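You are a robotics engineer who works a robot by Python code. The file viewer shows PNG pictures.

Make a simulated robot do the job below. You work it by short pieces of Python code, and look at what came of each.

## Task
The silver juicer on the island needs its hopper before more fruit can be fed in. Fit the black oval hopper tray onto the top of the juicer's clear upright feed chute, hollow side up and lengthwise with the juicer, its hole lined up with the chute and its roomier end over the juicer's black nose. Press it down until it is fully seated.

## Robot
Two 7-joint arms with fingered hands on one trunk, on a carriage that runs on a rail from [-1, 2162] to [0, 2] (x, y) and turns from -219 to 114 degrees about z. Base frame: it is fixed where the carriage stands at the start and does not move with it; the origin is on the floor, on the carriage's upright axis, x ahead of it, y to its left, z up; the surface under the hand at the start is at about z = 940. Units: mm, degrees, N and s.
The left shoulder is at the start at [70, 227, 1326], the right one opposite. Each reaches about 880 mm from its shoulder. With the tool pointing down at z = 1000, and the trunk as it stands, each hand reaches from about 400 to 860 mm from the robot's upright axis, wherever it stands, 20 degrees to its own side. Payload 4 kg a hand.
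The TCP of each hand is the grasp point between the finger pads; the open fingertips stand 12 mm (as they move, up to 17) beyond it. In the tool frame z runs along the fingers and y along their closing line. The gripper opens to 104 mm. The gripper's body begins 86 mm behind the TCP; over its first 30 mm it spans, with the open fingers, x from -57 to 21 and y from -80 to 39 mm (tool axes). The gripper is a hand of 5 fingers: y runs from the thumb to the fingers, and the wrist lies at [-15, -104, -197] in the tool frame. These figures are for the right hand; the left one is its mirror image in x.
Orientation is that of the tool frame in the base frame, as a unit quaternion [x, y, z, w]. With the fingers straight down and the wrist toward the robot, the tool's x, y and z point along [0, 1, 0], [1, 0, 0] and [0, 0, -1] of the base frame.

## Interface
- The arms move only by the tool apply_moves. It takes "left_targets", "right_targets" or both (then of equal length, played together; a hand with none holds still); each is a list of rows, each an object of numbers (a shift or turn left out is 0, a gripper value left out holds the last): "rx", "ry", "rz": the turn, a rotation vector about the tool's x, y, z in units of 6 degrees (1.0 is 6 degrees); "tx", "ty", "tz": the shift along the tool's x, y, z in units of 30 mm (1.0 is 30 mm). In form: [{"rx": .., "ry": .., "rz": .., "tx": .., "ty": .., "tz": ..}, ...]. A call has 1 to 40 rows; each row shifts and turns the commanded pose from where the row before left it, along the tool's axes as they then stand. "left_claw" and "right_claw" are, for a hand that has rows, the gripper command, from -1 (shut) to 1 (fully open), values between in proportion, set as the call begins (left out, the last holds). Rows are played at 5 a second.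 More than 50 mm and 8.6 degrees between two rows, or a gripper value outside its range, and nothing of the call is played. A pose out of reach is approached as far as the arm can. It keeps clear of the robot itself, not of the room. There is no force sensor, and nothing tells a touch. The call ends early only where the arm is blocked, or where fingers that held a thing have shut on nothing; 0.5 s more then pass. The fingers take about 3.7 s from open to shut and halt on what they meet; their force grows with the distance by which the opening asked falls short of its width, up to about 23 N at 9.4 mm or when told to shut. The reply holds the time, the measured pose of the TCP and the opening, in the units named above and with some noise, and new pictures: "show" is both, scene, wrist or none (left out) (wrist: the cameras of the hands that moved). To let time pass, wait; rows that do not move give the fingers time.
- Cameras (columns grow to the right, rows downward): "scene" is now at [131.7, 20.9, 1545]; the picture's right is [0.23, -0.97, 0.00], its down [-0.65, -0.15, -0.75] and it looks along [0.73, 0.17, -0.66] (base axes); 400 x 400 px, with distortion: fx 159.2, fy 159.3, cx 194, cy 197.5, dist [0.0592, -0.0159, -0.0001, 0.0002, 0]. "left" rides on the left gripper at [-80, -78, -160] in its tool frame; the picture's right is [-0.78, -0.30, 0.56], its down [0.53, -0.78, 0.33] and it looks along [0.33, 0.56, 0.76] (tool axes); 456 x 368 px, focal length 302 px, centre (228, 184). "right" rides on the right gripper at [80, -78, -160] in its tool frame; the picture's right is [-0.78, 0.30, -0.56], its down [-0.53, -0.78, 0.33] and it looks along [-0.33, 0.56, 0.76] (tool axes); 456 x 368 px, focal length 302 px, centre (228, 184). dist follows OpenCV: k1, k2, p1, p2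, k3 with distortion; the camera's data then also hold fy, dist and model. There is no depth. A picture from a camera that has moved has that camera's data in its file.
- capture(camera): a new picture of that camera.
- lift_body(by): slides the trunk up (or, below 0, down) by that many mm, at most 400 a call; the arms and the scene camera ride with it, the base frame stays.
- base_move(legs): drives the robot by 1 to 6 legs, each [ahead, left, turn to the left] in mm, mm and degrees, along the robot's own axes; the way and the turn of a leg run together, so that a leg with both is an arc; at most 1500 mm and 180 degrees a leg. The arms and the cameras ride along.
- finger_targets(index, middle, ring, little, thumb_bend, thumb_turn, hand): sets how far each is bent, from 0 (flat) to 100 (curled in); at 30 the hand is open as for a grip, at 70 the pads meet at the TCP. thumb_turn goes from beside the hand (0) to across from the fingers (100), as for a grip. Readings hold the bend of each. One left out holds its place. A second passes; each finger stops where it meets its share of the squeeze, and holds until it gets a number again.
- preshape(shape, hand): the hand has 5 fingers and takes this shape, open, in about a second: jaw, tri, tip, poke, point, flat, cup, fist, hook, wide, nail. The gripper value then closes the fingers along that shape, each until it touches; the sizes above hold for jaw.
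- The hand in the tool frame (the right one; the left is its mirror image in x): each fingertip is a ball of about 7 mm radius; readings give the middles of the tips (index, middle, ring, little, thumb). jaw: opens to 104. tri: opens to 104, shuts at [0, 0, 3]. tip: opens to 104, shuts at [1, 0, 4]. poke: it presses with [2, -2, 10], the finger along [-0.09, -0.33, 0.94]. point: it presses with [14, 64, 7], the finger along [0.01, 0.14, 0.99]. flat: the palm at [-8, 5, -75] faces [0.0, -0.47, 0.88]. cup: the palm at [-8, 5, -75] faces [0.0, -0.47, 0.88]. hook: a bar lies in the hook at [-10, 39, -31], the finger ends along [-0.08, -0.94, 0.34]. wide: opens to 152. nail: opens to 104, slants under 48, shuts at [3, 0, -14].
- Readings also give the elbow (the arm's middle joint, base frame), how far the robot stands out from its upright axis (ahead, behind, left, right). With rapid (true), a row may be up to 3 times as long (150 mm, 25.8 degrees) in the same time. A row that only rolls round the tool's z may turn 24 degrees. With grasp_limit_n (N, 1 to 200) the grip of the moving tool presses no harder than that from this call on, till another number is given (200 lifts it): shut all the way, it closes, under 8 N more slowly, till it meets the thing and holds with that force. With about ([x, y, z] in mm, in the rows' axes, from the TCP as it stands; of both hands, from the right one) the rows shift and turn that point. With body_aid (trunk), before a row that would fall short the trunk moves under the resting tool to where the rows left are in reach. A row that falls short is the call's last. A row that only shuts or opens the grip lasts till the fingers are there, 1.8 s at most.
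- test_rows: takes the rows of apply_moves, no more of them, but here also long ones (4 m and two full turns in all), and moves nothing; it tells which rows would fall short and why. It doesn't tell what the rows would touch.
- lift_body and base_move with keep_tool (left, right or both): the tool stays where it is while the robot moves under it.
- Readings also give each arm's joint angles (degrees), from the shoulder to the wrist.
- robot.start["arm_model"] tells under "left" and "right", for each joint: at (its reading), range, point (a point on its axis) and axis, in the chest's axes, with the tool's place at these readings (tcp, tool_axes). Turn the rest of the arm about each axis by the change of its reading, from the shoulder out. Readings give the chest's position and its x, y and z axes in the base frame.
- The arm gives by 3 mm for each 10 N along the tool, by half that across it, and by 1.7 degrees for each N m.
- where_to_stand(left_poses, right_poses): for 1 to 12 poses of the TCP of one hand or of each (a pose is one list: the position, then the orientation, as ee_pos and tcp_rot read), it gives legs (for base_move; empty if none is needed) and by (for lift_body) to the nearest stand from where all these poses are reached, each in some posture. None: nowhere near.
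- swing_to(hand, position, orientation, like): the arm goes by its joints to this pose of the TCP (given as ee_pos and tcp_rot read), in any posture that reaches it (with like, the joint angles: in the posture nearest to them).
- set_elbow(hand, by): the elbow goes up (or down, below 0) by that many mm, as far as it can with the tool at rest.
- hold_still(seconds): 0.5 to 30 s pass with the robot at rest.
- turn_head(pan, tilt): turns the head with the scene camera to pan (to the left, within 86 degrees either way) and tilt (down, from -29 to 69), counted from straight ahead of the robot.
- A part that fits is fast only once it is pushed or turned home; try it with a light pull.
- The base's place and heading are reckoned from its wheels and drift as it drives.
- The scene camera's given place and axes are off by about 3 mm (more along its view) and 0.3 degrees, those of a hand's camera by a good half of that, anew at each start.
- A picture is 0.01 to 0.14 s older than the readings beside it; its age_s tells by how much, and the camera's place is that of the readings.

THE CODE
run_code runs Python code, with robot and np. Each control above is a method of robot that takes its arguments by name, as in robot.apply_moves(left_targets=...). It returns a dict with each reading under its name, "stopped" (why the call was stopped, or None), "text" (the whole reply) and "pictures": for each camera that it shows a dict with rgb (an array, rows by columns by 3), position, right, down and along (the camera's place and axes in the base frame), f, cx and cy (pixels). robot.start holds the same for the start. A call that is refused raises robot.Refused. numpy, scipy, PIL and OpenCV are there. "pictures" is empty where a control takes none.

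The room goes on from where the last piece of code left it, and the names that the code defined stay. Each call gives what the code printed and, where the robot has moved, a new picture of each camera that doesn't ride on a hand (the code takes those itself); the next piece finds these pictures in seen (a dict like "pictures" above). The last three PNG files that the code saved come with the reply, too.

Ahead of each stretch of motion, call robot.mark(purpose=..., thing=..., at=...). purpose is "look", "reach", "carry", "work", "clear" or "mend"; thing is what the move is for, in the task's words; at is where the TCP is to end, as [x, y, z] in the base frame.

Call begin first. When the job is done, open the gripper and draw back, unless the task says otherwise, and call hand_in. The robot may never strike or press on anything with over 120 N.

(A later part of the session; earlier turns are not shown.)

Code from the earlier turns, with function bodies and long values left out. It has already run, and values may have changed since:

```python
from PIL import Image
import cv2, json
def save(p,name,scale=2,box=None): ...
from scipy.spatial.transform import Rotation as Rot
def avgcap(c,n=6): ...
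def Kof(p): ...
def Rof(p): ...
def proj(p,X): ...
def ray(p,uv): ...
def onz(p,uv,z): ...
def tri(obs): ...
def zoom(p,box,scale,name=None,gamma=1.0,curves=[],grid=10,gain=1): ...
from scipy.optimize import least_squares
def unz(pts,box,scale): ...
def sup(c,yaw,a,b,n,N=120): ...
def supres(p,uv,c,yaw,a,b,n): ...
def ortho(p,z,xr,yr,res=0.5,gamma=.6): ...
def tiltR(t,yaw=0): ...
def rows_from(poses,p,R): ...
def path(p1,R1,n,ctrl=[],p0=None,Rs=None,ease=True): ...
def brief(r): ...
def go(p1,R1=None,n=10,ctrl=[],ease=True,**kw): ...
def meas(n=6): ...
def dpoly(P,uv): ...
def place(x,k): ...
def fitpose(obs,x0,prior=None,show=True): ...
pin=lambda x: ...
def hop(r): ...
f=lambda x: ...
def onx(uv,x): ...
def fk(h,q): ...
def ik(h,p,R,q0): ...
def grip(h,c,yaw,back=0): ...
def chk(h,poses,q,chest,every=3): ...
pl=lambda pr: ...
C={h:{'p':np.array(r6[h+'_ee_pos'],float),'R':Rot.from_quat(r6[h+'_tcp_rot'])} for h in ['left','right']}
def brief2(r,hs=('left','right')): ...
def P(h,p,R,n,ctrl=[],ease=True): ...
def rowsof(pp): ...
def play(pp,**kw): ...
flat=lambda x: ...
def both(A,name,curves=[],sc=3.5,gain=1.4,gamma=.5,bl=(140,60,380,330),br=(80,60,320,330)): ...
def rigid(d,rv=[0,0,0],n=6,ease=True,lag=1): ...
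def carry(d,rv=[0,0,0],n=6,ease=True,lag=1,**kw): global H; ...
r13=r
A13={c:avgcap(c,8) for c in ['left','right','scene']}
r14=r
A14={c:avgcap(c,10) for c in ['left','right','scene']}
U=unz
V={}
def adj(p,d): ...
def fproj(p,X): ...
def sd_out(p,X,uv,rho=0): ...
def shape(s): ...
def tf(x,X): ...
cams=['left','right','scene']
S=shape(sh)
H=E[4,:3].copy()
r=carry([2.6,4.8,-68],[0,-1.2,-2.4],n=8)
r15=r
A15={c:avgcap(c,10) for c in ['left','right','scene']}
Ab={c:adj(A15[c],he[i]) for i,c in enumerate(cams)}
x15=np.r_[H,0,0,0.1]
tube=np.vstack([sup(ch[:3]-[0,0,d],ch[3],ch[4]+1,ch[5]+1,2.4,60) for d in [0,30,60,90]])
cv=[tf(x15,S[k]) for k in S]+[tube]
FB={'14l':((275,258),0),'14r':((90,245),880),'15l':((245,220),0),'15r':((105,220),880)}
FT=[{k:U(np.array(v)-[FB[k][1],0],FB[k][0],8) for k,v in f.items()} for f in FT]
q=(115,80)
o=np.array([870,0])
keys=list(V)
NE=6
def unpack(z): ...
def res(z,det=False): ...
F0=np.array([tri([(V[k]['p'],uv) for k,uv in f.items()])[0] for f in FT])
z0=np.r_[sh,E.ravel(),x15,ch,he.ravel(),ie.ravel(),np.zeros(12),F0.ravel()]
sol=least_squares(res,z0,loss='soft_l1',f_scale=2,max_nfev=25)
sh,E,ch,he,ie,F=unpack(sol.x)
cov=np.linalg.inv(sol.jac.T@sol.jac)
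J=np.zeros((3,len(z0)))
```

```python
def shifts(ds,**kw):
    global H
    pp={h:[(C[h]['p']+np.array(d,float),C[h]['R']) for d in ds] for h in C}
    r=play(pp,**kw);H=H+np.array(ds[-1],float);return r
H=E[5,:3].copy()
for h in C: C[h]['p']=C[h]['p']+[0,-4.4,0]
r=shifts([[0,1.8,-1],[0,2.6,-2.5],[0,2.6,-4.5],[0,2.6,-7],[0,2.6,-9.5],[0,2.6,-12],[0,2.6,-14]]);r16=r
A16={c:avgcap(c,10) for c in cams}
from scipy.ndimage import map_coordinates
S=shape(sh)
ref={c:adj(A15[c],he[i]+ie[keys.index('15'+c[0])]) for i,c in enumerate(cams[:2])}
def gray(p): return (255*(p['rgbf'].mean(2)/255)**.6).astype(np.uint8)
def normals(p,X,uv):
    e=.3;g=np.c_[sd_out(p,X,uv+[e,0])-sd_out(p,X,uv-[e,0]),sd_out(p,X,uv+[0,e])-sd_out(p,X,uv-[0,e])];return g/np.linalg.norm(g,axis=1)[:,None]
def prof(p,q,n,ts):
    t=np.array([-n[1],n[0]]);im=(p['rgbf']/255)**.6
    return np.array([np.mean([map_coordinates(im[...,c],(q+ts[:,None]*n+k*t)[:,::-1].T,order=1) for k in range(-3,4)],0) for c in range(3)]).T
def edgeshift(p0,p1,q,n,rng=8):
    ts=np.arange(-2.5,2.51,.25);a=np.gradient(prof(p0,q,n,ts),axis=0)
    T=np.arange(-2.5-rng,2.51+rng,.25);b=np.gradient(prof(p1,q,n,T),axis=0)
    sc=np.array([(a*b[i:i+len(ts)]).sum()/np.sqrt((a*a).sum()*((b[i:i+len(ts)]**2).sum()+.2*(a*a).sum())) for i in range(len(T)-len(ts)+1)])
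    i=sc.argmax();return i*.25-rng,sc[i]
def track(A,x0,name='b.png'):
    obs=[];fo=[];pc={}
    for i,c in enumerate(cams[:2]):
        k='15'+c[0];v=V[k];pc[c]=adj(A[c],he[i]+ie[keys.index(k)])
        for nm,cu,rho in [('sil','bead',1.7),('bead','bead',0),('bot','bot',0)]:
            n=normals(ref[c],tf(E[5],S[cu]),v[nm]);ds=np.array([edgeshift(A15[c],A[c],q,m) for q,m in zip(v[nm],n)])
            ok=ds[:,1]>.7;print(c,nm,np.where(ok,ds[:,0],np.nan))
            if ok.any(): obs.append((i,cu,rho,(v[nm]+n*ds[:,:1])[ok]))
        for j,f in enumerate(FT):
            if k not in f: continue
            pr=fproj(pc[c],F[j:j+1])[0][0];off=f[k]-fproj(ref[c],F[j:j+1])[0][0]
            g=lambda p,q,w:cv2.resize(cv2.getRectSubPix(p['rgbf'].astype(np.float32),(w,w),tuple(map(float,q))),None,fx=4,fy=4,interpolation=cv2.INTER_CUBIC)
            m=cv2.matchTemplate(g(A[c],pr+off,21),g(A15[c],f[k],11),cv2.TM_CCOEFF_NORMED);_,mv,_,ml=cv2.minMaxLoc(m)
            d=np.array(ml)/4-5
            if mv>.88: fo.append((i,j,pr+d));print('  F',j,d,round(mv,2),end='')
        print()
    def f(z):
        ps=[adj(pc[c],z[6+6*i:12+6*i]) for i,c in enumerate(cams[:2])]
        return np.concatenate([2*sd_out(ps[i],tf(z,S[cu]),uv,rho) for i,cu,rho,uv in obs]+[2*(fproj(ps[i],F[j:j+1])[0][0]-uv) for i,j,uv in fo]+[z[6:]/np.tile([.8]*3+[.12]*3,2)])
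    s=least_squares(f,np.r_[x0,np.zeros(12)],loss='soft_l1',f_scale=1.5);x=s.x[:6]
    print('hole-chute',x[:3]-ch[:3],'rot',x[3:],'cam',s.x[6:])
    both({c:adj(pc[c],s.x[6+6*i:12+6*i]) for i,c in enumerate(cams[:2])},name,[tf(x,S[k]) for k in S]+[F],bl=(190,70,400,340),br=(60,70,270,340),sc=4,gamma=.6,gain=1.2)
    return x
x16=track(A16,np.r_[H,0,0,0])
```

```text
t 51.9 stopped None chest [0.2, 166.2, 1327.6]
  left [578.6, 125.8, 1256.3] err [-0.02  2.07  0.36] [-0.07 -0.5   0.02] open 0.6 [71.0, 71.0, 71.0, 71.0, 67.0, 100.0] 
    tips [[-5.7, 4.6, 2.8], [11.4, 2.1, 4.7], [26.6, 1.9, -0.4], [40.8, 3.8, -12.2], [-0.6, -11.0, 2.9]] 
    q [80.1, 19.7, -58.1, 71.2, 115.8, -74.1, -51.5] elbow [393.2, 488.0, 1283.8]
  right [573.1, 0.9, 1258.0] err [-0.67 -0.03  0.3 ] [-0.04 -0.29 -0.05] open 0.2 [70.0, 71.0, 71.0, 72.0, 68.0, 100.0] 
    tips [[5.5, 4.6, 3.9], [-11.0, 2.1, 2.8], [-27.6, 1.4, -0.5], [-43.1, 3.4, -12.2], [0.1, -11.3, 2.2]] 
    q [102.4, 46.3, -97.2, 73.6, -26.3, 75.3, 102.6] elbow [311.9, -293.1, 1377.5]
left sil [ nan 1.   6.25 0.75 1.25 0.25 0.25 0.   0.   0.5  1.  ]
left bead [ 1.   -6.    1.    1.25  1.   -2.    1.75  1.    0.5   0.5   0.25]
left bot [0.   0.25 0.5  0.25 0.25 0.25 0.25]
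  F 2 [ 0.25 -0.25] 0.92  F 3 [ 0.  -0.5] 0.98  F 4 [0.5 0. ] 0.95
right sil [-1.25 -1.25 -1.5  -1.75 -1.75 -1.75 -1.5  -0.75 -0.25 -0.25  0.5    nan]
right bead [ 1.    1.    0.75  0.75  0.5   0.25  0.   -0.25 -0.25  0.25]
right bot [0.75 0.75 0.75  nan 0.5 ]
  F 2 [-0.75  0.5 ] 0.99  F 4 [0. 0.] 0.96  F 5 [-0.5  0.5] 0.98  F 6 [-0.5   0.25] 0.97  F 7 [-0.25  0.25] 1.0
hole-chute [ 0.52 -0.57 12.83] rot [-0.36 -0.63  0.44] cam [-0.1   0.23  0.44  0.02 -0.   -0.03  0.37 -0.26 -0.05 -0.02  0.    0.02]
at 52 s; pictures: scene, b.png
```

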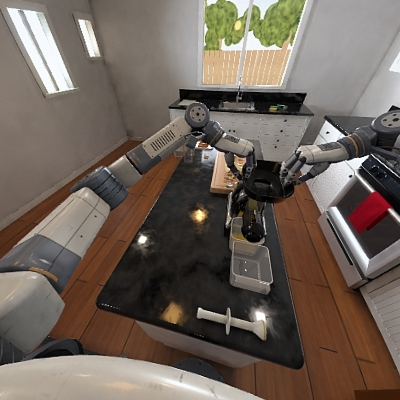

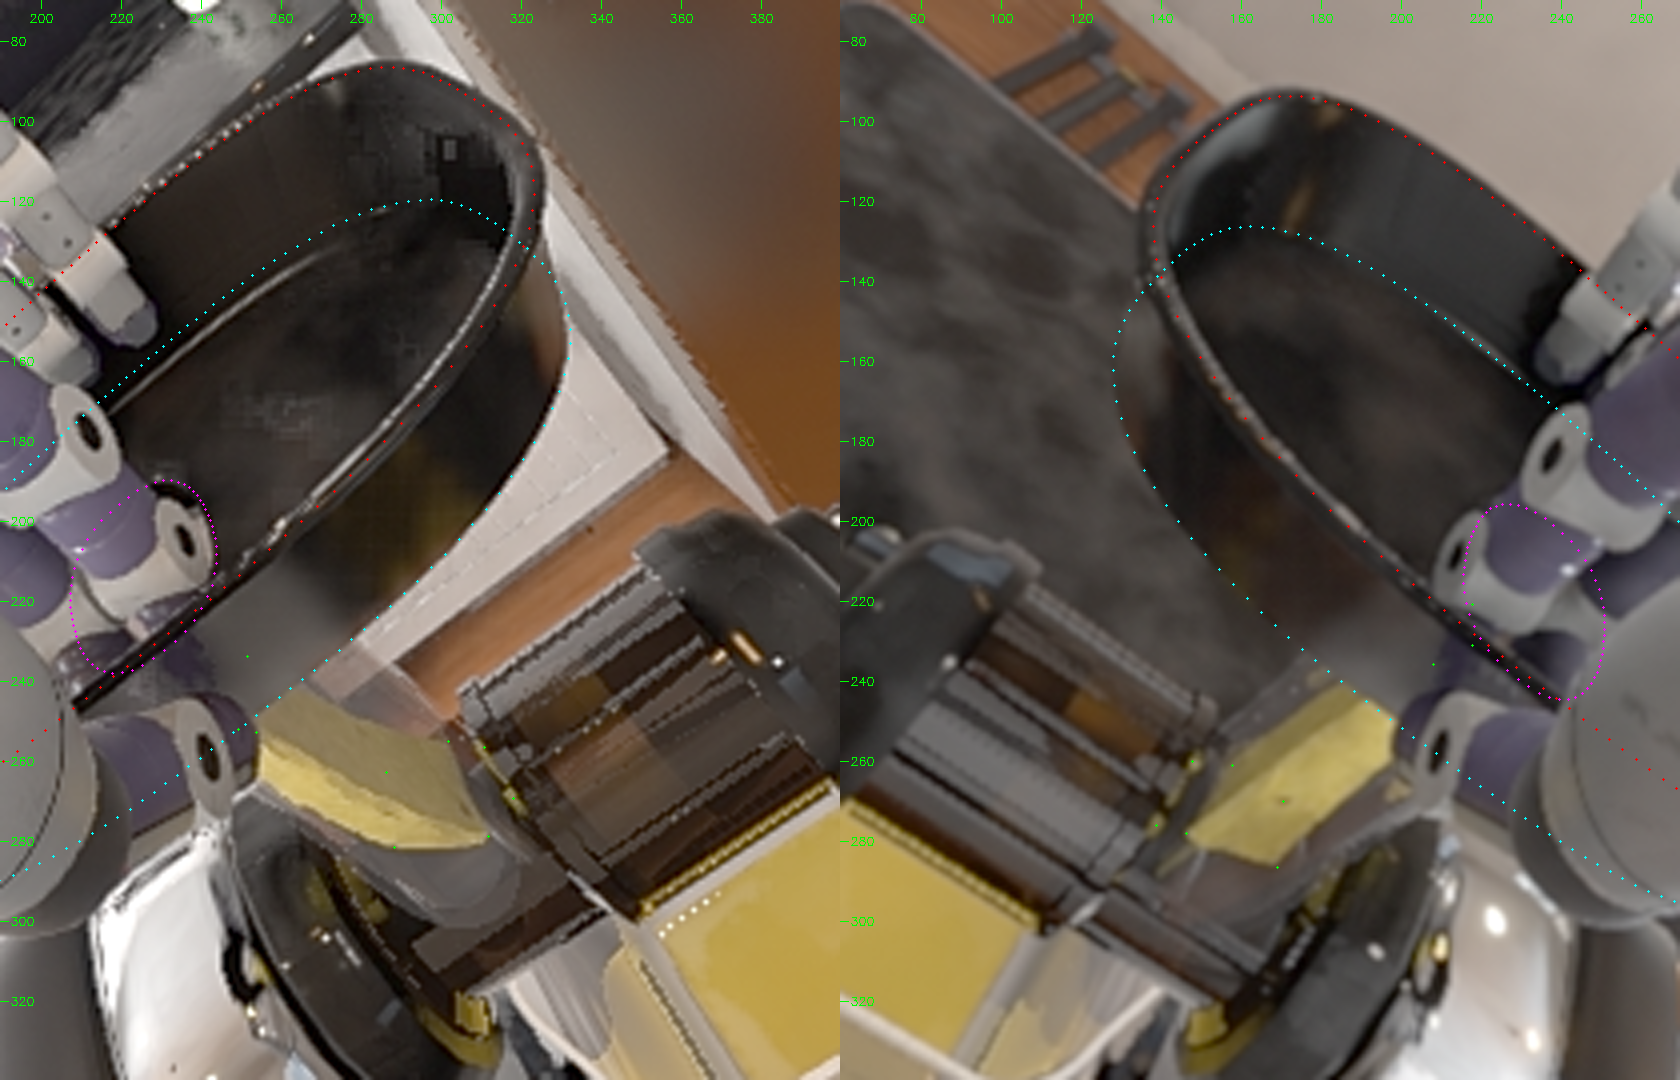

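```python
robot.mark(purpose='work',thing='black oval hopper tray',at=(C['left']['p']+[0,0,-14]).tolist())
r=shifts([[0,0,-2.5*i] for i in range(1,5)]);r17=r
A17={c:avgcap(c,10) for c in cams}
x17=track(A17,x16-[0,0,8,0,0,0])
zoom(A17['scene'],(230,150,305,225),12,'s.png',.55)
```

```text
t 53.2 stopped None chest [0.1, 165.9, 1327.7]
  left [578.8, 123.9, 1247.2] err [0.18 0.17 1.26] [-0.21 -0.49  0.01] open 0.6 [71.0, 71.0, 71.0, 71.0, 67.0, 100.0] 
    tips [[-5.7, 4.6, 2.8], [11.4, 2.1, 4.7], [28.1, 2.4, 0.5], [40.8, 3.8, -12.2], [-0.8, -12.1, 3.6]] 
    q [79.0, 19.9, -58.1, 71.7, 115.4, -73.6, -52.0] elbow [394.1, 489.8, 1273.3]
  right [571.4, 1.8, 1248.7] err [-2.37  0.87  1.  ] [-0.15 -0.26 -0.27] open 0.2 [70.0, 71.0, 71.0, 71.0, 68.0, 100.0] 
    tips [[5.5, 4.6, 3.9], [-11.0, 2.1, 2.8], [-27.6, 1.4, -0.5], [-43.2, 3.2, -12.1], [0.1, -11.3, 2.2]] 
    q [101.5, 46.7, -97.3, 74.3, -26.5, 74.4, 102.0] elbow [310.9, -293.1, 1373.7]
left sil [ nan 5.    nan 1.25  nan 0.75 0.5  0.25 0.25 0.75 1.  ]
left bead [ 1.75 -5.25  1.75  1.75  1.5   1.5   1.5   1.5   0.75  0.75  0.5 ]
left bot [0.25 0.75 0.75 0.5  0.75 0.5  0.25]
  F 2 [ 0. -1.] 0.91  F 3 [-0.5  -1.25] 0.94  F 4 [ 0. -1.] 0.96
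right sil [-2.25 -2.25 -2.5  -2.75 -3.   -2.75 -2.5  -1.5  -1.   -0.75  0.25   nan]
right bead [ 1.    1.25  1.    0.75  0.5   0.25  0.   -0.25 -0.25  0.  ]
right bot [0.75 1.25 1.    nan 0.5 ]
  F 2 [-0.25 -0.75] 0.99  F 4 [ 0.5  -0.75] 0.94  F 5 [ 0.  -0.5] 0.94  F 6 [ 0.   -0.75] 0.98  F 7 [ 0.25 -1.  ] 1.0
hole-chute [ 0.06 -0.4   3.16] rot [-0.8  -0.87  0.13] cam [-0.04  0.71  0.55  0.09 -0.04  0.    0.07  0.07 -0.41  0.07  0.03  0.06]
at 53 s; pictures: scene, b.png, s.png
```

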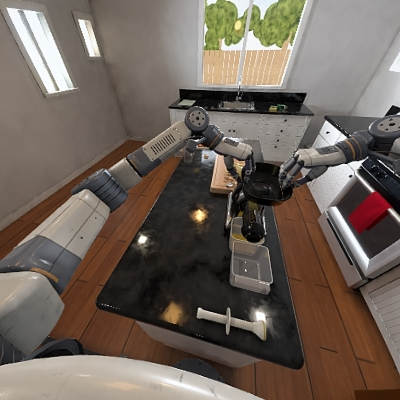

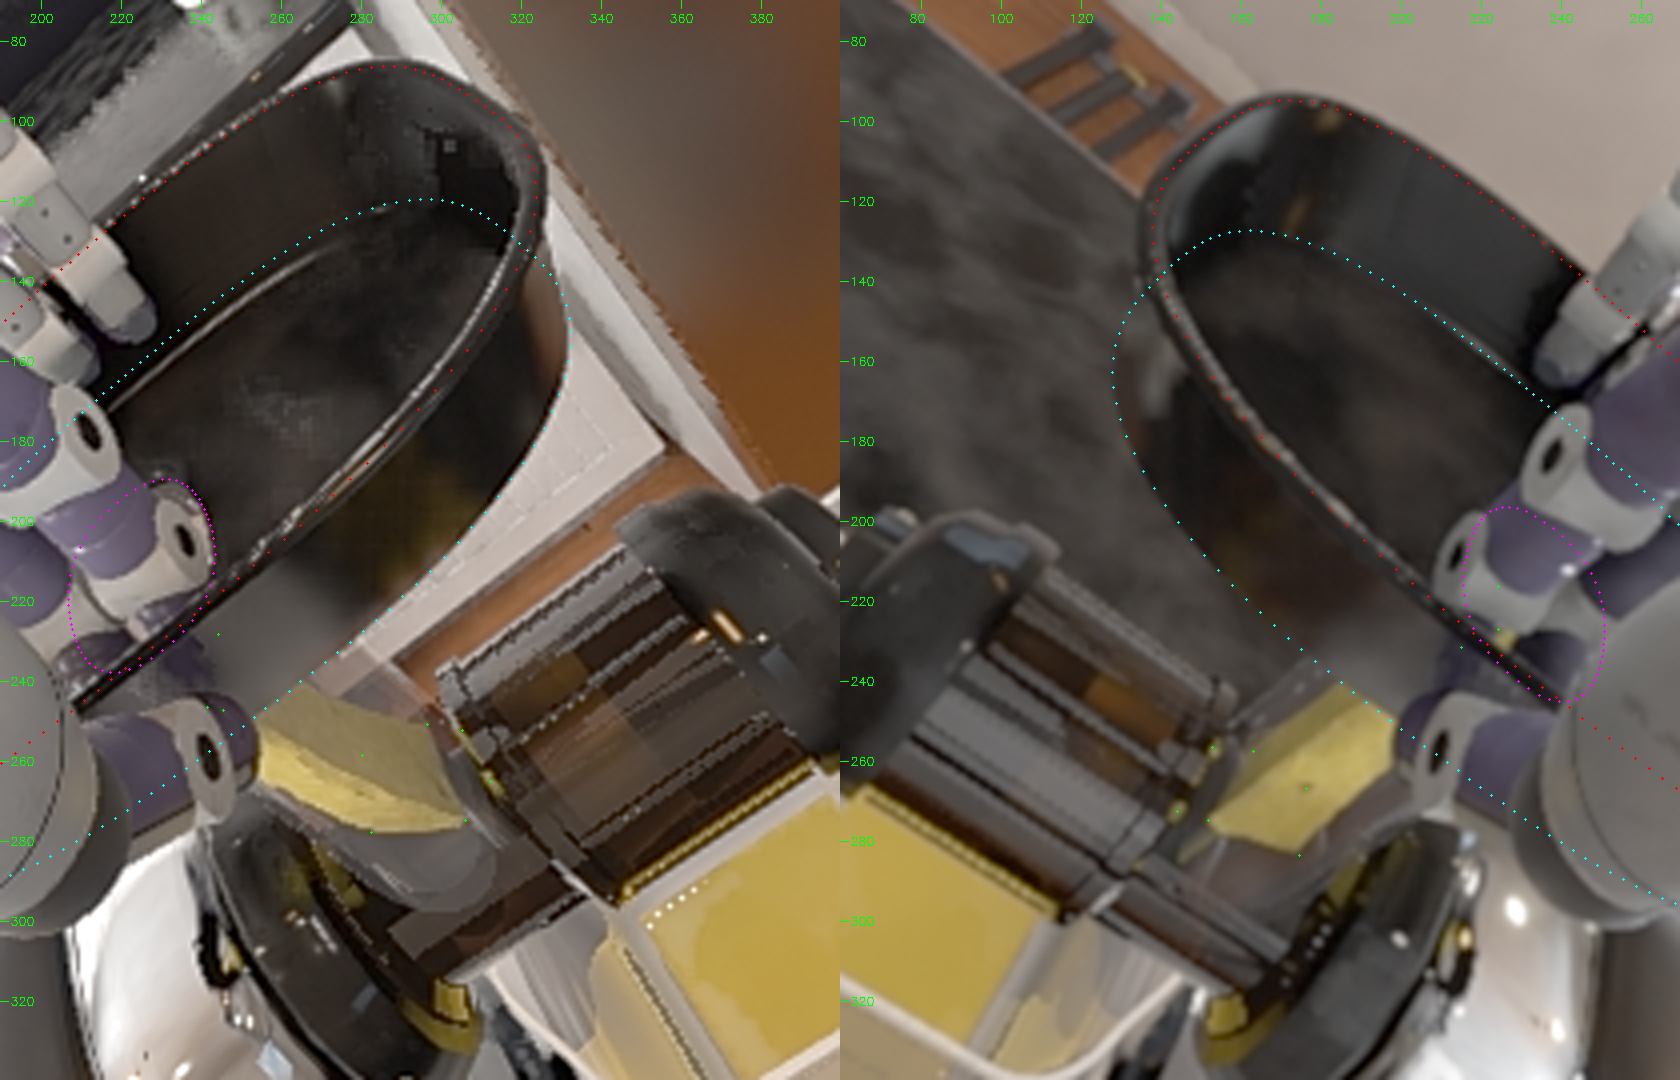

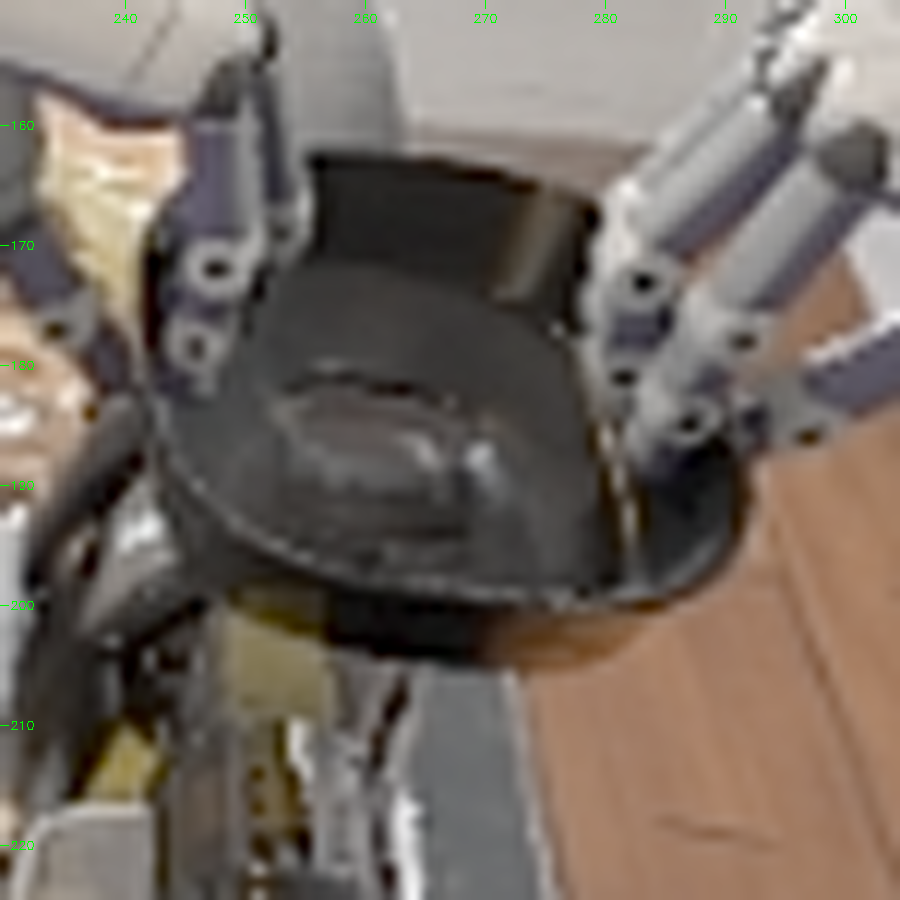

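```python
H=x17[:3].copy()
r=carry([0,0,-6],[.5,.5,0],n=4,ease=False);r18=r
A18={c:avgcap(c,10) for c in cams}
x18=track(A18,x17-[0,0,2,0,0,0])
Image.fromarray(np.hstack([zoom(A['scene'],(235,155,300,220),9,None,.55) for A in [A16,A17,A18]])).save('s.png')
Image.fromarray(np.hstack([zoom(A['left'],(215,175,260,220),12,None,.55,gain=1.5) for A in [A16,A17,A18]])).save('l.png')
```

```text
t 54.4 stopped None chest [0.1, 165.8, 1327.8]
  left [579.7, 124.5, 1244.1] err [0.9  0.94 3.52] [-0.31 -0.48 -0.2 ] open 0.5 [71.0, 71.0, 71.0, 71.0, 67.0, 100.0] 
    tips [[-5.7, 4.6, 2.8], [11.4, 2.1, 4.7], [28.1, 2.4, 0.5], [40.8, 3.8, -12.2], [-0.3, -10.3, 2.9]] 
    q [78.9, 19.6, -58.2, 71.1, 115.4, -74.1, -52.1] elbow [394.1, 490.7, 1273.2]
  right [571.3, 1.2, 1244.8] err [-2.66  0.46  3.49] [-0.21 -0.37 -0.31] open 0.2 [70.0, 71.0, 71.0, 71.0, 68.0, 100.0] 
    tips [[5.5, 4.6, 3.9], [-11.0, 2.1, 2.8], [-27.6, 1.4, -0.5], [-43.2, 3.2, -12.1], [0.1, -11.3, 2.2]] 
    q [100.9, 46.8, -97.2, 74.2, -26.2, 74.3, 101.8] elbow [312.0, -295.1, 1372.2]
H [ 590.44   62.23 1219.97]
left sil [ 7.5   7.     nan  2.5    nan  1.75  1.    0.25   nan   nan -0.75]
left bead [-0.25 -7.25 -0.25  0.    0.    0.    0.    0.   -0.25 -0.25 -0.5 ]
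left bot [-1.25 -0.75 -0.75 -0.75 -0.5  -0.75 -0.75]
  F 2 [0. 0.] 0.88  F 3 [0.5  0.25] 0.96  F 4 [0.75 0.25] 0.97
right sil [-2.25 -2.   -2.25 -2.25 -2.25 -2.   -2.   -1.5  -1.   -1.   -0.75   nan]
right bead [  nan -1.   -1.   -1.   -1.   -1.25 -1.25 -1.5  -1.25 -1.  ]
right bot [-0.5  -0.25 -0.25 -0.25  0.  ]
  F 2 [-0.75 -1.5 ] 0.99  F 4 [-0.25 -1.5 ] 0.95  F 5 [-0.75 -1.25] 0.93  F 6 [-0.5 -1.5] 0.95  F 7 [-0.5  -1.75] 1.0
hole-chute [ 0.41 -1.59  0.36] rot [-0.71  0.01 -0.31] cam [-0.1   0.09  1.85  0.04 -0.03 -0.02  0.54  0.42 -0.15  0.15  0.    0.06]
at 54 s; pictures: scene, b.png, s.png, l.png
```

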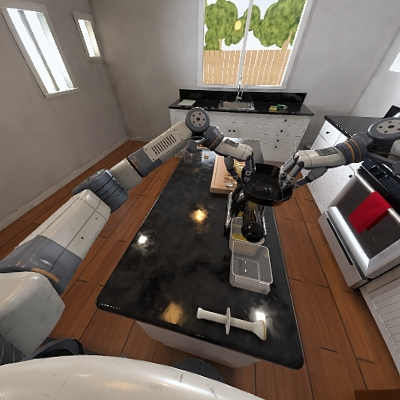

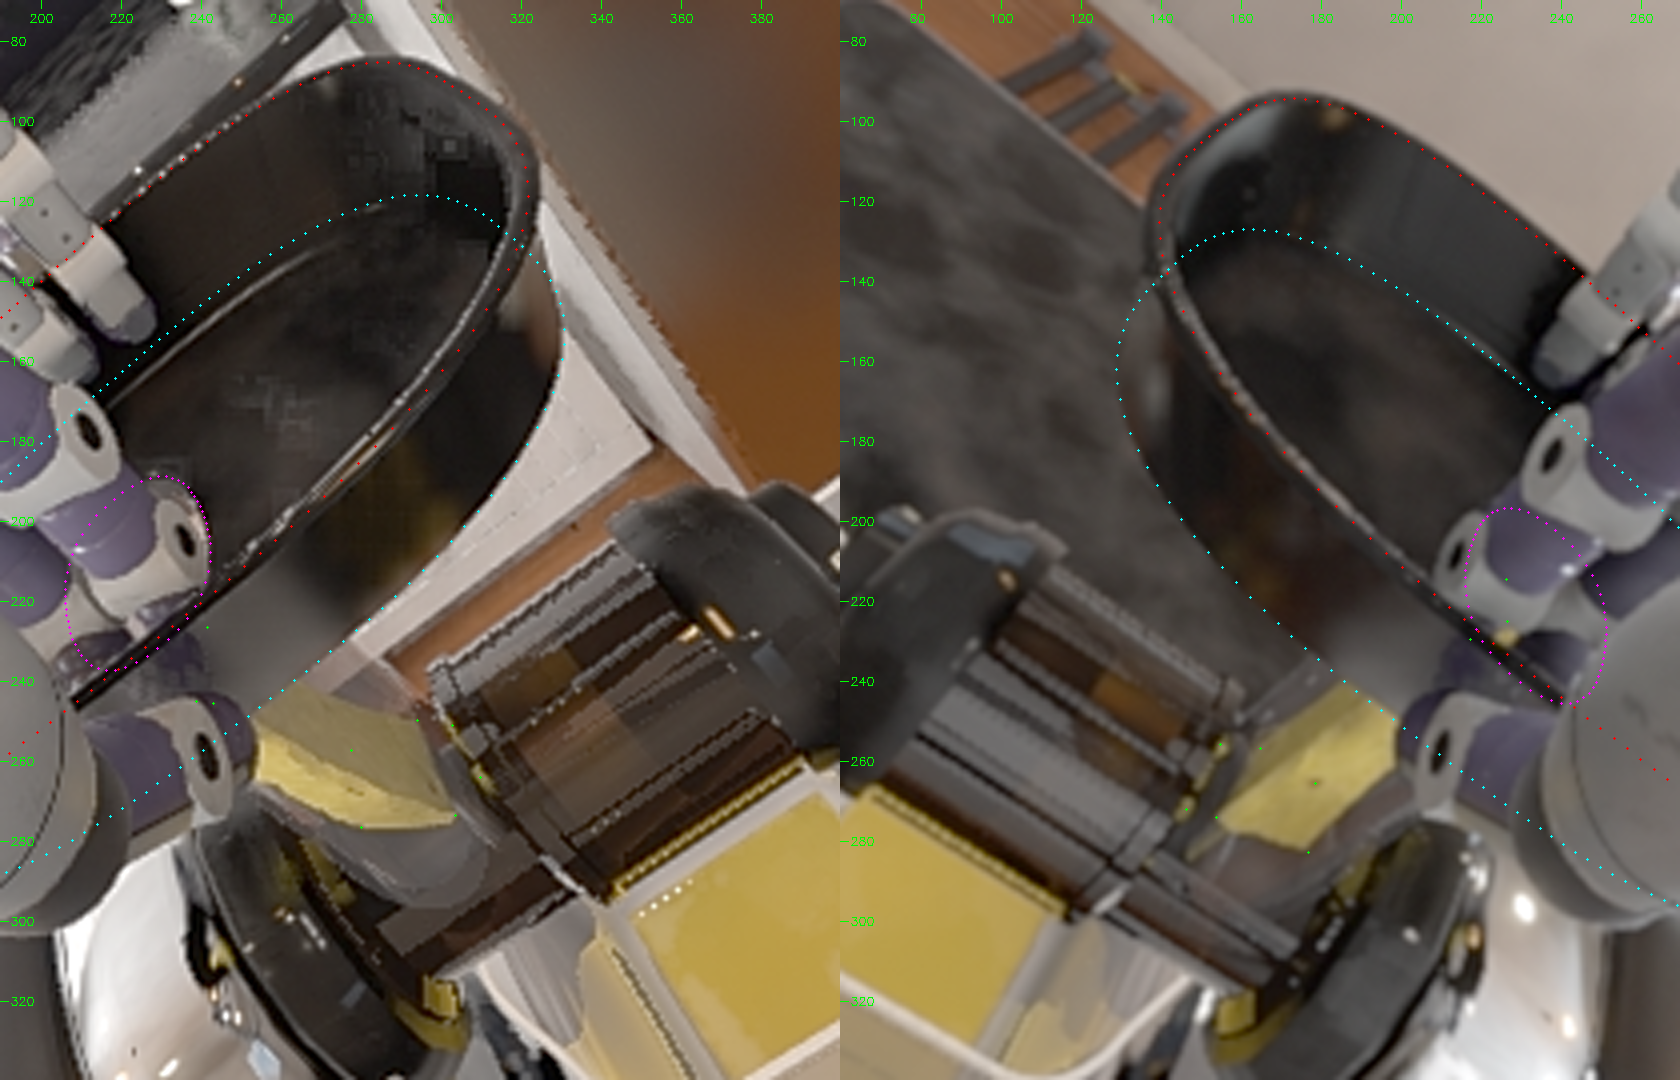

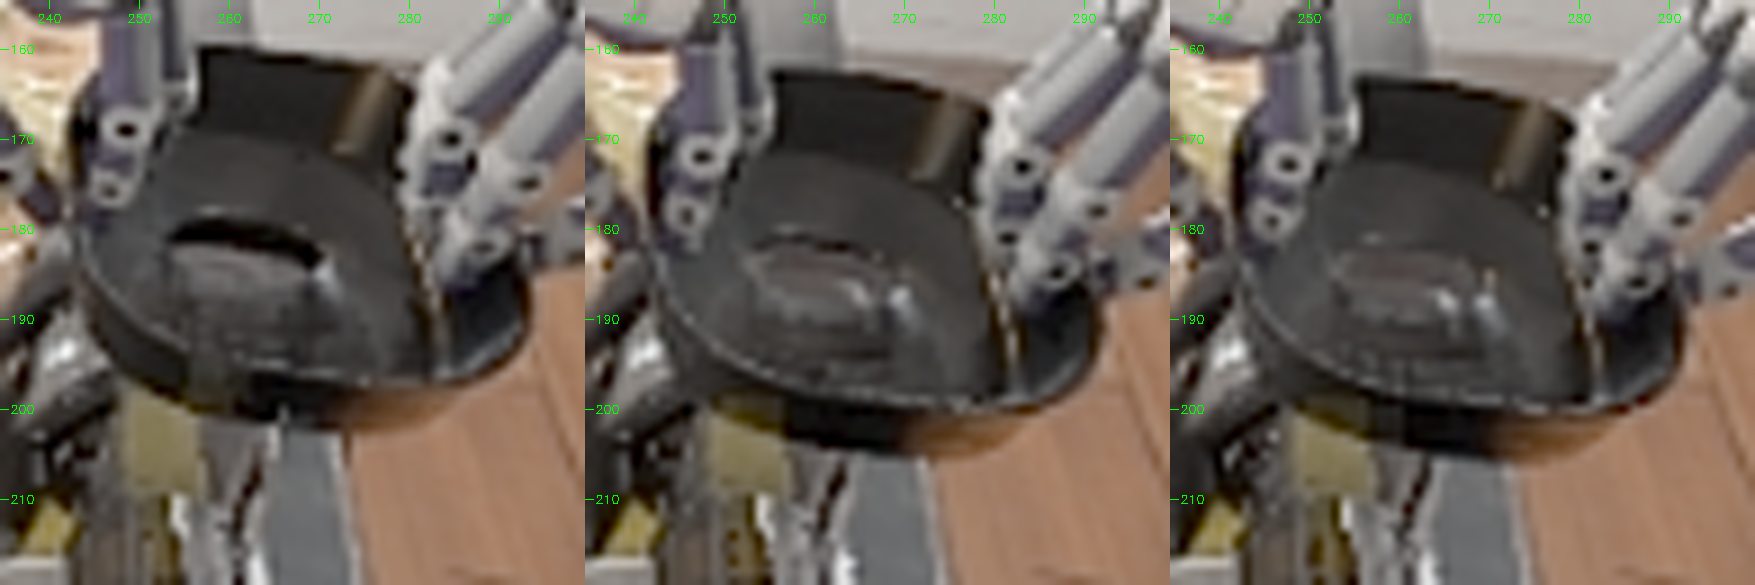

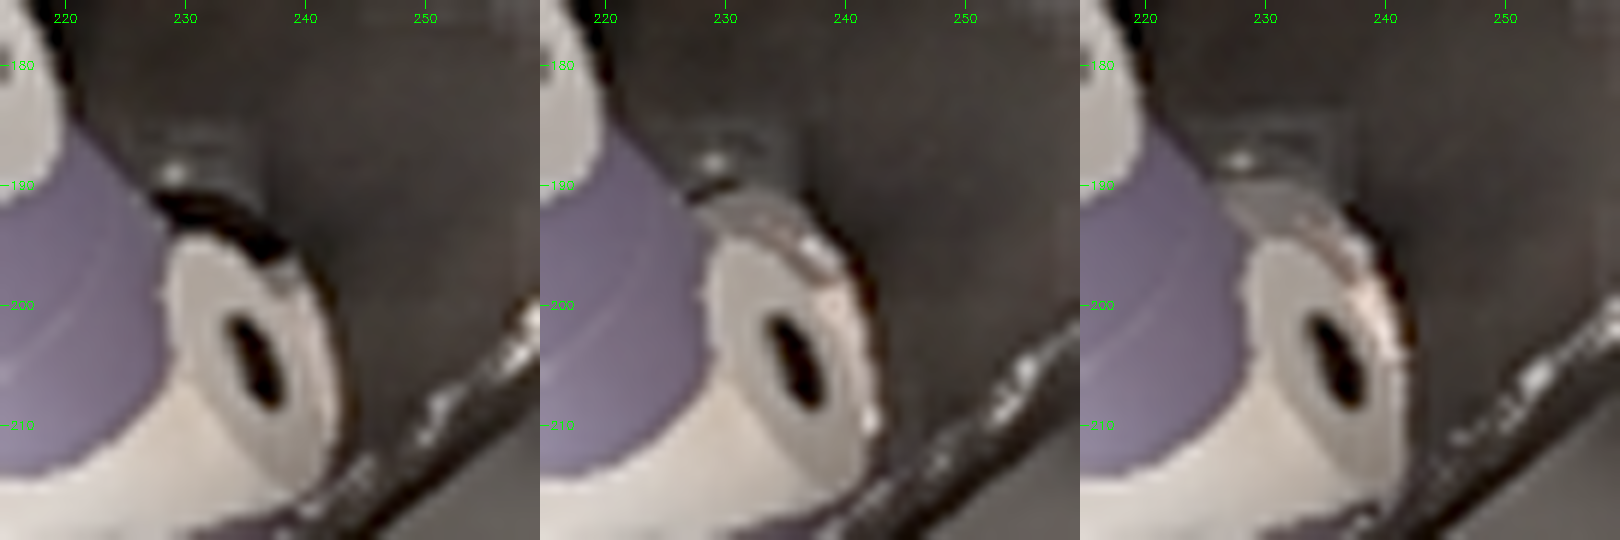

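```python
r=shifts([[0,0,-1.5],[0,0,-3],[0,0,-4],[0,0,-4]]);r19=r
A19={c:avgcap(c,10) for c in cams}
x19=track(A19,x18)
Image.fromarray(np.hstack([zoom(A['scene'],(225,155,300,250),8,None,.55) for A in [A18,A19]])).save('s.png')
Image.fromarray(np.hstack([zoom(A['left'],(215,175,260,220),12,None,.55,gain=1.5) for A in [A17,A18,A19]])).save('l.png')
```

```text
t 55.3 stopped None chest [-1.3, 165.7, 1326.7]
  left [579.5, 124.5, 1243.6] err [0.7  0.94 7.02] [-0.55 -0.69 -0.16] open 0.5 [71.0, 71.0, 71.0, 71.0, 68.0, 100.0] 
    tips [[-5.7, 4.6, 2.8], [11.4, 2.1, 4.7], [28.1, 2.4, 0.5], [40.8, 3.8, -12.2], [-0.3, -10.3, 2.9]] 
    q [78.7, 19.6, -58.2, 71.1, 115.2, -73.9, -52.3] elbow [393.9, 489.9, 1273.1]
  right [570.8, -0.3, 1244.5] err [-3.16 -1.04  7.19] [-0.08 -0.56 -0.47] open 0.2 [70.0, 71.0, 71.0, 71.0, 68.0, 100.0] 
    tips [[5.5, 4.6, 3.9], [-11.0, 2.1, 2.8], [-27.6, 1.4, -0.5], [-43.2, 3.2, -12.1], [0.1, -11.3, 2.2]] 
    q [100.7, 46.8, -97.1, 74.1, -26.2, 74.2, 101.5] elbow [310.8, -295.1, 1369.7]
left sil [ 6.    6.75   nan  2.75   nan  2.    1.25  0.25  0.   -1.   -1.5 ]
left bead [-1.25 -1.25 -1.25 -1.   -1.   -4.   -0.75 -0.5  -0.75 -0.75 -1.  ]
left bot [-2.   -1.5  -1.5  -1.5  -1.25 -1.25 -1.25]
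  F 2 [0.5  0.75] 0.9  F 3 [0.75 0.75] 0.95  F 4 [1. 1.] 0.96
right sil [-1.75 -1.5  -1.5  -1.5  -1.5  -1.25 -1.25 -1.   -0.75 -1.   -1.25   nan]
right bead [  nan -1.75 -2.   -2.25 -2.5  -2.5  -2.5  -2.75 -2.25 -2.25]
right bot [-1.   -1.25 -1.   -1.25 -0.75]
  F 2 [-1.75  1.5 ] 0.98  F 4 [-1.  1.] 0.97  F 5 [-1.5  1.5] 0.91  F 6 [-1.5  1.5] 0.95  F 7 [-1.5  1. ] 1.0
hole-chute [ 0.64 -1.3  -0.21] rot [-0.66 -0.11  0.07] cam [-0.62 -0.54  1.    0.   -0.03 -0.01  0.96 -1.1   0.73 -0.01 -0.03  0.09]
at 55 s; pictures: scene, b.png, s.png, l.png
```

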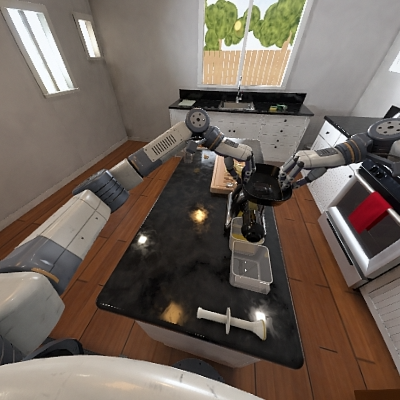

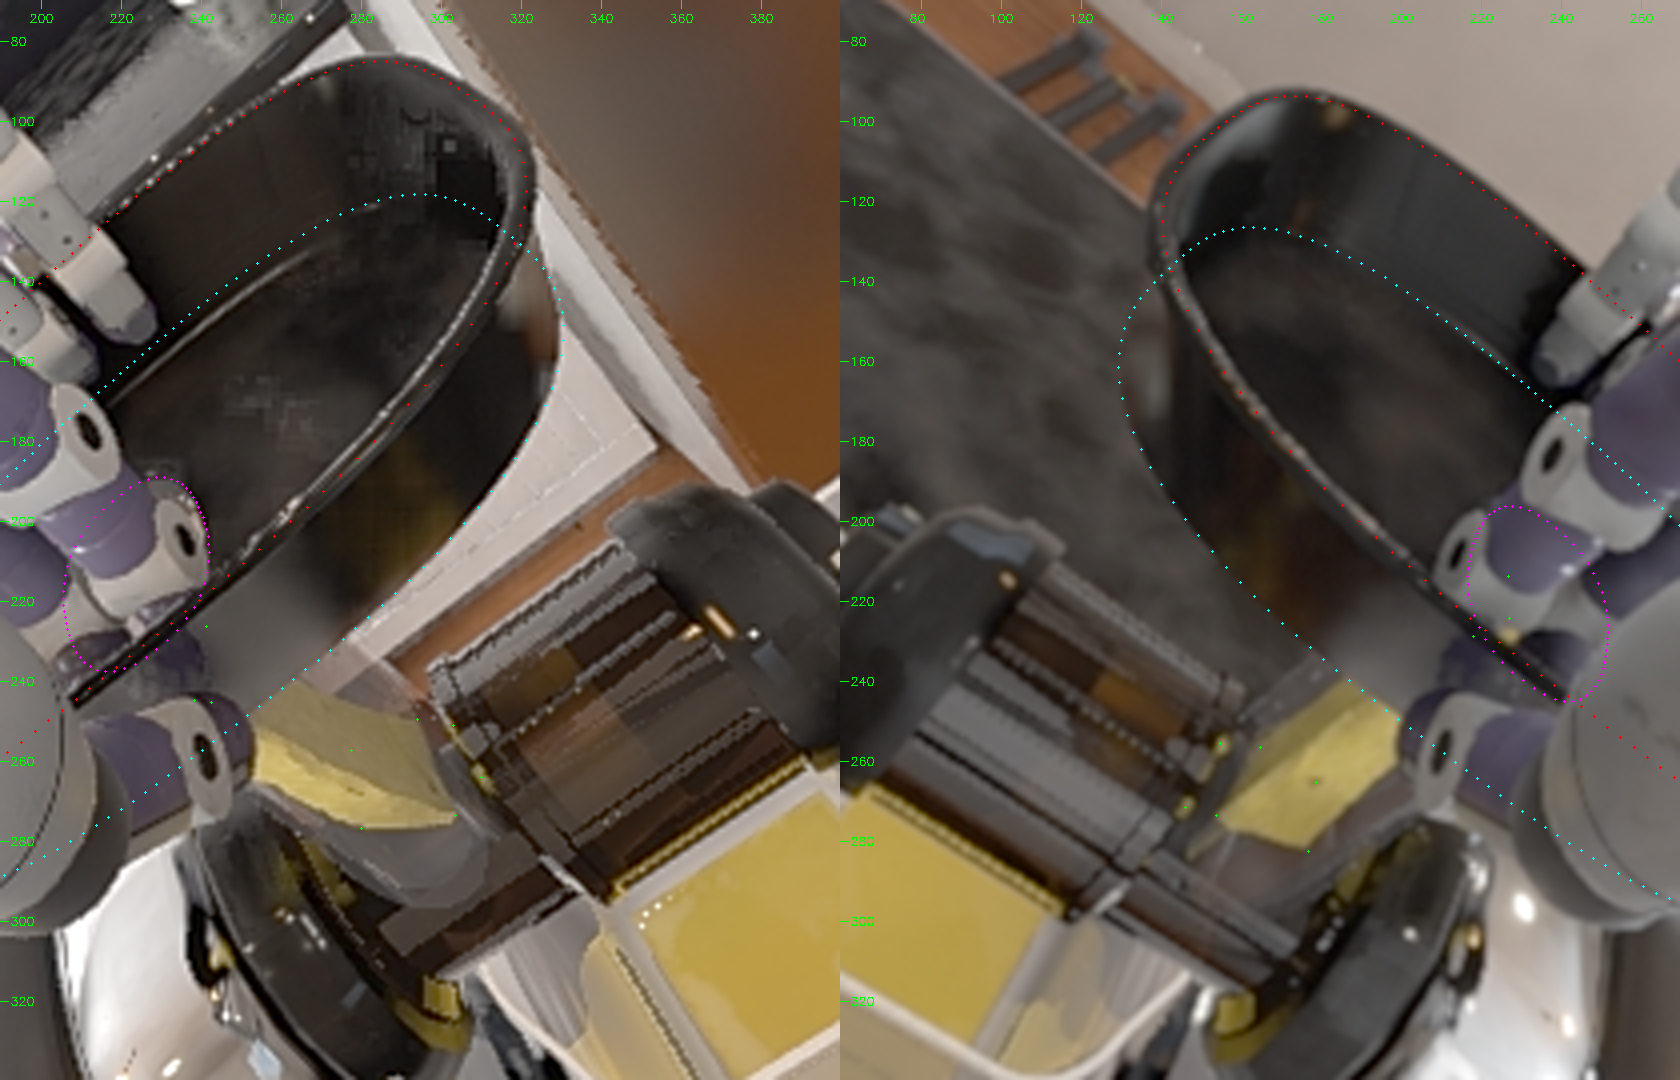

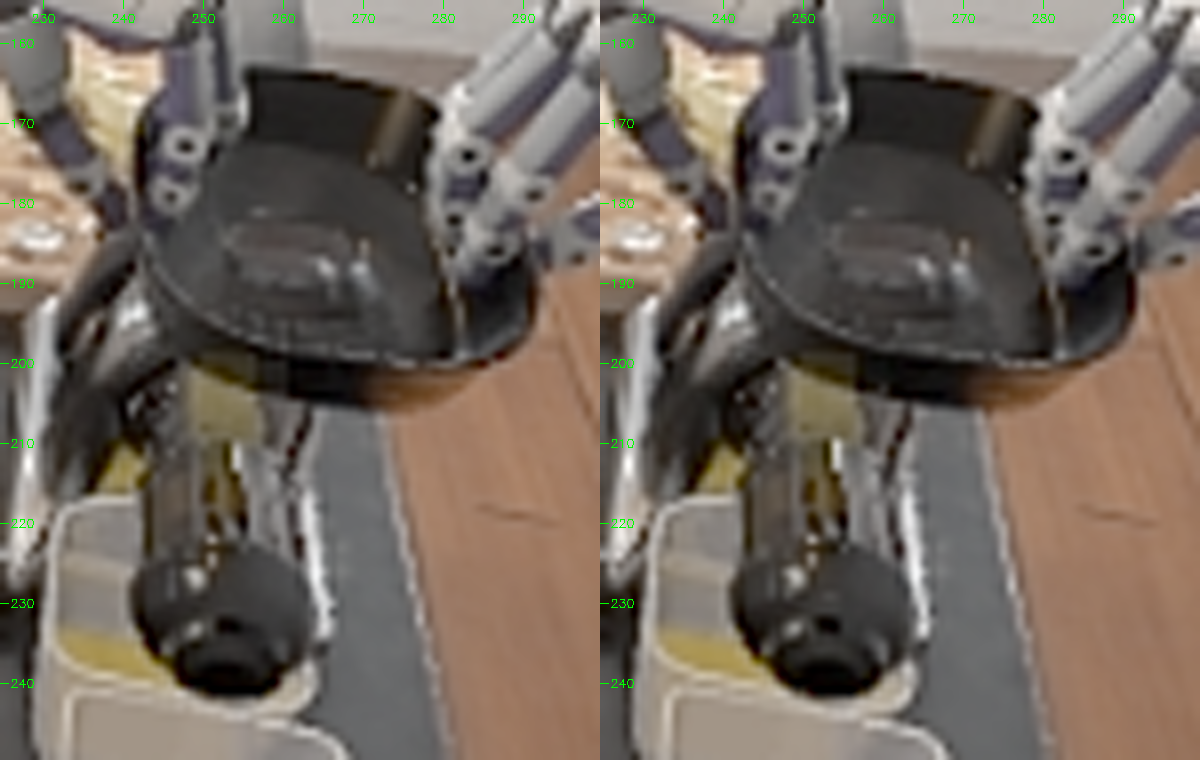

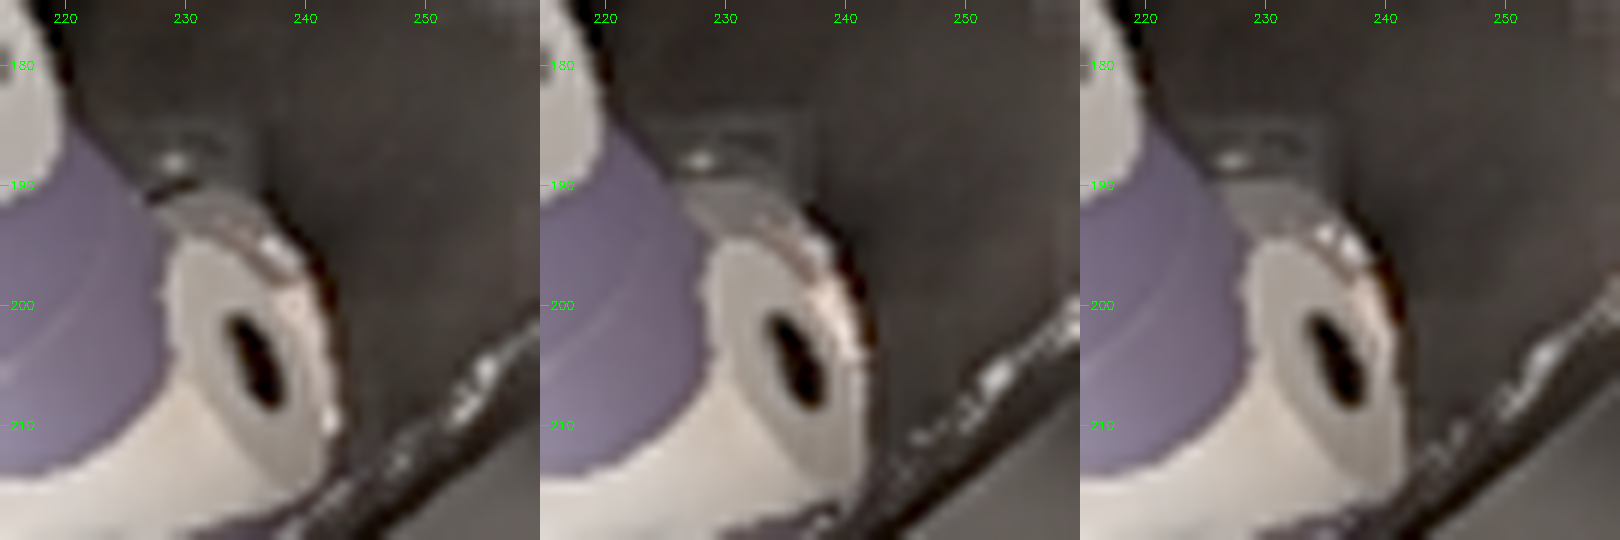

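```python
robot.mark(purpose='work',thing='black oval hopper tray',at=(C['left']['p']+[0,0,8.7]).tolist())
r=shifts([[0,0,3],[0,0,6],[0,0,7.7],[0,0,8.7]]);r20=r
A20={c:avgcap(c,10) for c in cams}
x20=track(A20,x19)
Image.fromarray(np.hstack([zoom(A['scene'],(235,155,300,220),9,None,.55) for A in [A17,A19,A20]])).save('s.png')
Image.fromarray(np.hstack([zoom(A['left'],(215,175,260,220),12,None,.55,gain=1.5) for A in [A17,A19,A20]])).save('l.png')
```

```text
t 56.4 stopped None chest [0.8, 166.5, 1327.7]
  left [579.8, 124.1, 1244.5] err [ 1.    0.54 -0.78] [-0.3  -0.35 -0.11] open 0.3 [71.0, 71.0, 71.0, 71.0, 67.0, 100.0] 
    tips [[-5.7, 4.6, 2.8], [11.4, 2.1, 4.7], [28.1, 2.4, 0.5], [40.8, 3.8, -12.2], [-0.4, -11.8, 2.3]] 
    q [79.0, 19.4, -58.1, 70.9, 115.2, -74.4, -51.8] elbow [389.3, 487.3, 1273.7]
  right [571.2, 1.1, 1245.9] err [-2.76  0.36 -0.11] [-0.34 -0.15 -0.27] open 0.2 [70.0, 71.0, 71.0, 71.0, 68.0, 100.0] 
    tips [[5.5, 4.6, 3.9], [-11.0, 2.1, 2.8], [-27.6, 1.4, -0.5], [-43.2, 3.2, -12.1], [0.1, -11.3, 2.2]] 
    q [100.9, 46.6, -97.1, 74.0, -26.3, 74.6, 102.0] elbow [310.9, -295.4, 1370.3]
left sil [7.75 8.    nan 2.75  nan 0.75 0.5  0.    nan  nan 1.  ]
left bead [ 1.5  -5.5   1.75  1.75  2.   -1.    2.75   nan  1.5   1.5   1.25]
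left bot [-0.25  0.5   0.75  0.75  0.75  0.5   0.5 ]
  F 2 [ 0.5 -1.5] 0.9  F 3 [ 0.75 -1.5 ] 0.95  F 4 [ 1.  -1.5] 0.91
right sil [-2.   -2.   -2.   -2.25 -2.25 -2.25 -2.   -1.25 -0.75 -0.75 -0.25   nan]
right bead [ 0.    0.    0.   -0.25 -0.5  -0.75 -0.75 -1.   -1.   -0.5 ]
right bot [0.   0.25 0.   0.   0.25]
  F 2 [-0.75 -1.  ] 0.99  F 4 [ 0.   -1.25] 0.96  F 5 [-0.5 -1. ] 0.91  F 6 [-0.5  -1.25] 0.97  F 7 [-0.5 -1.5] 0.99
hole-chute [ 0.63 -1.46  0.65] rot [-0.84 -0.16  0.22] cam [-0.31  1.13  1.94  0.14 -0.02 -0.04  0.55  0.16 -0.6   0.12  0.01  0.08]
at 56 s; pictures: scene, b.png, s.png, l.png
```

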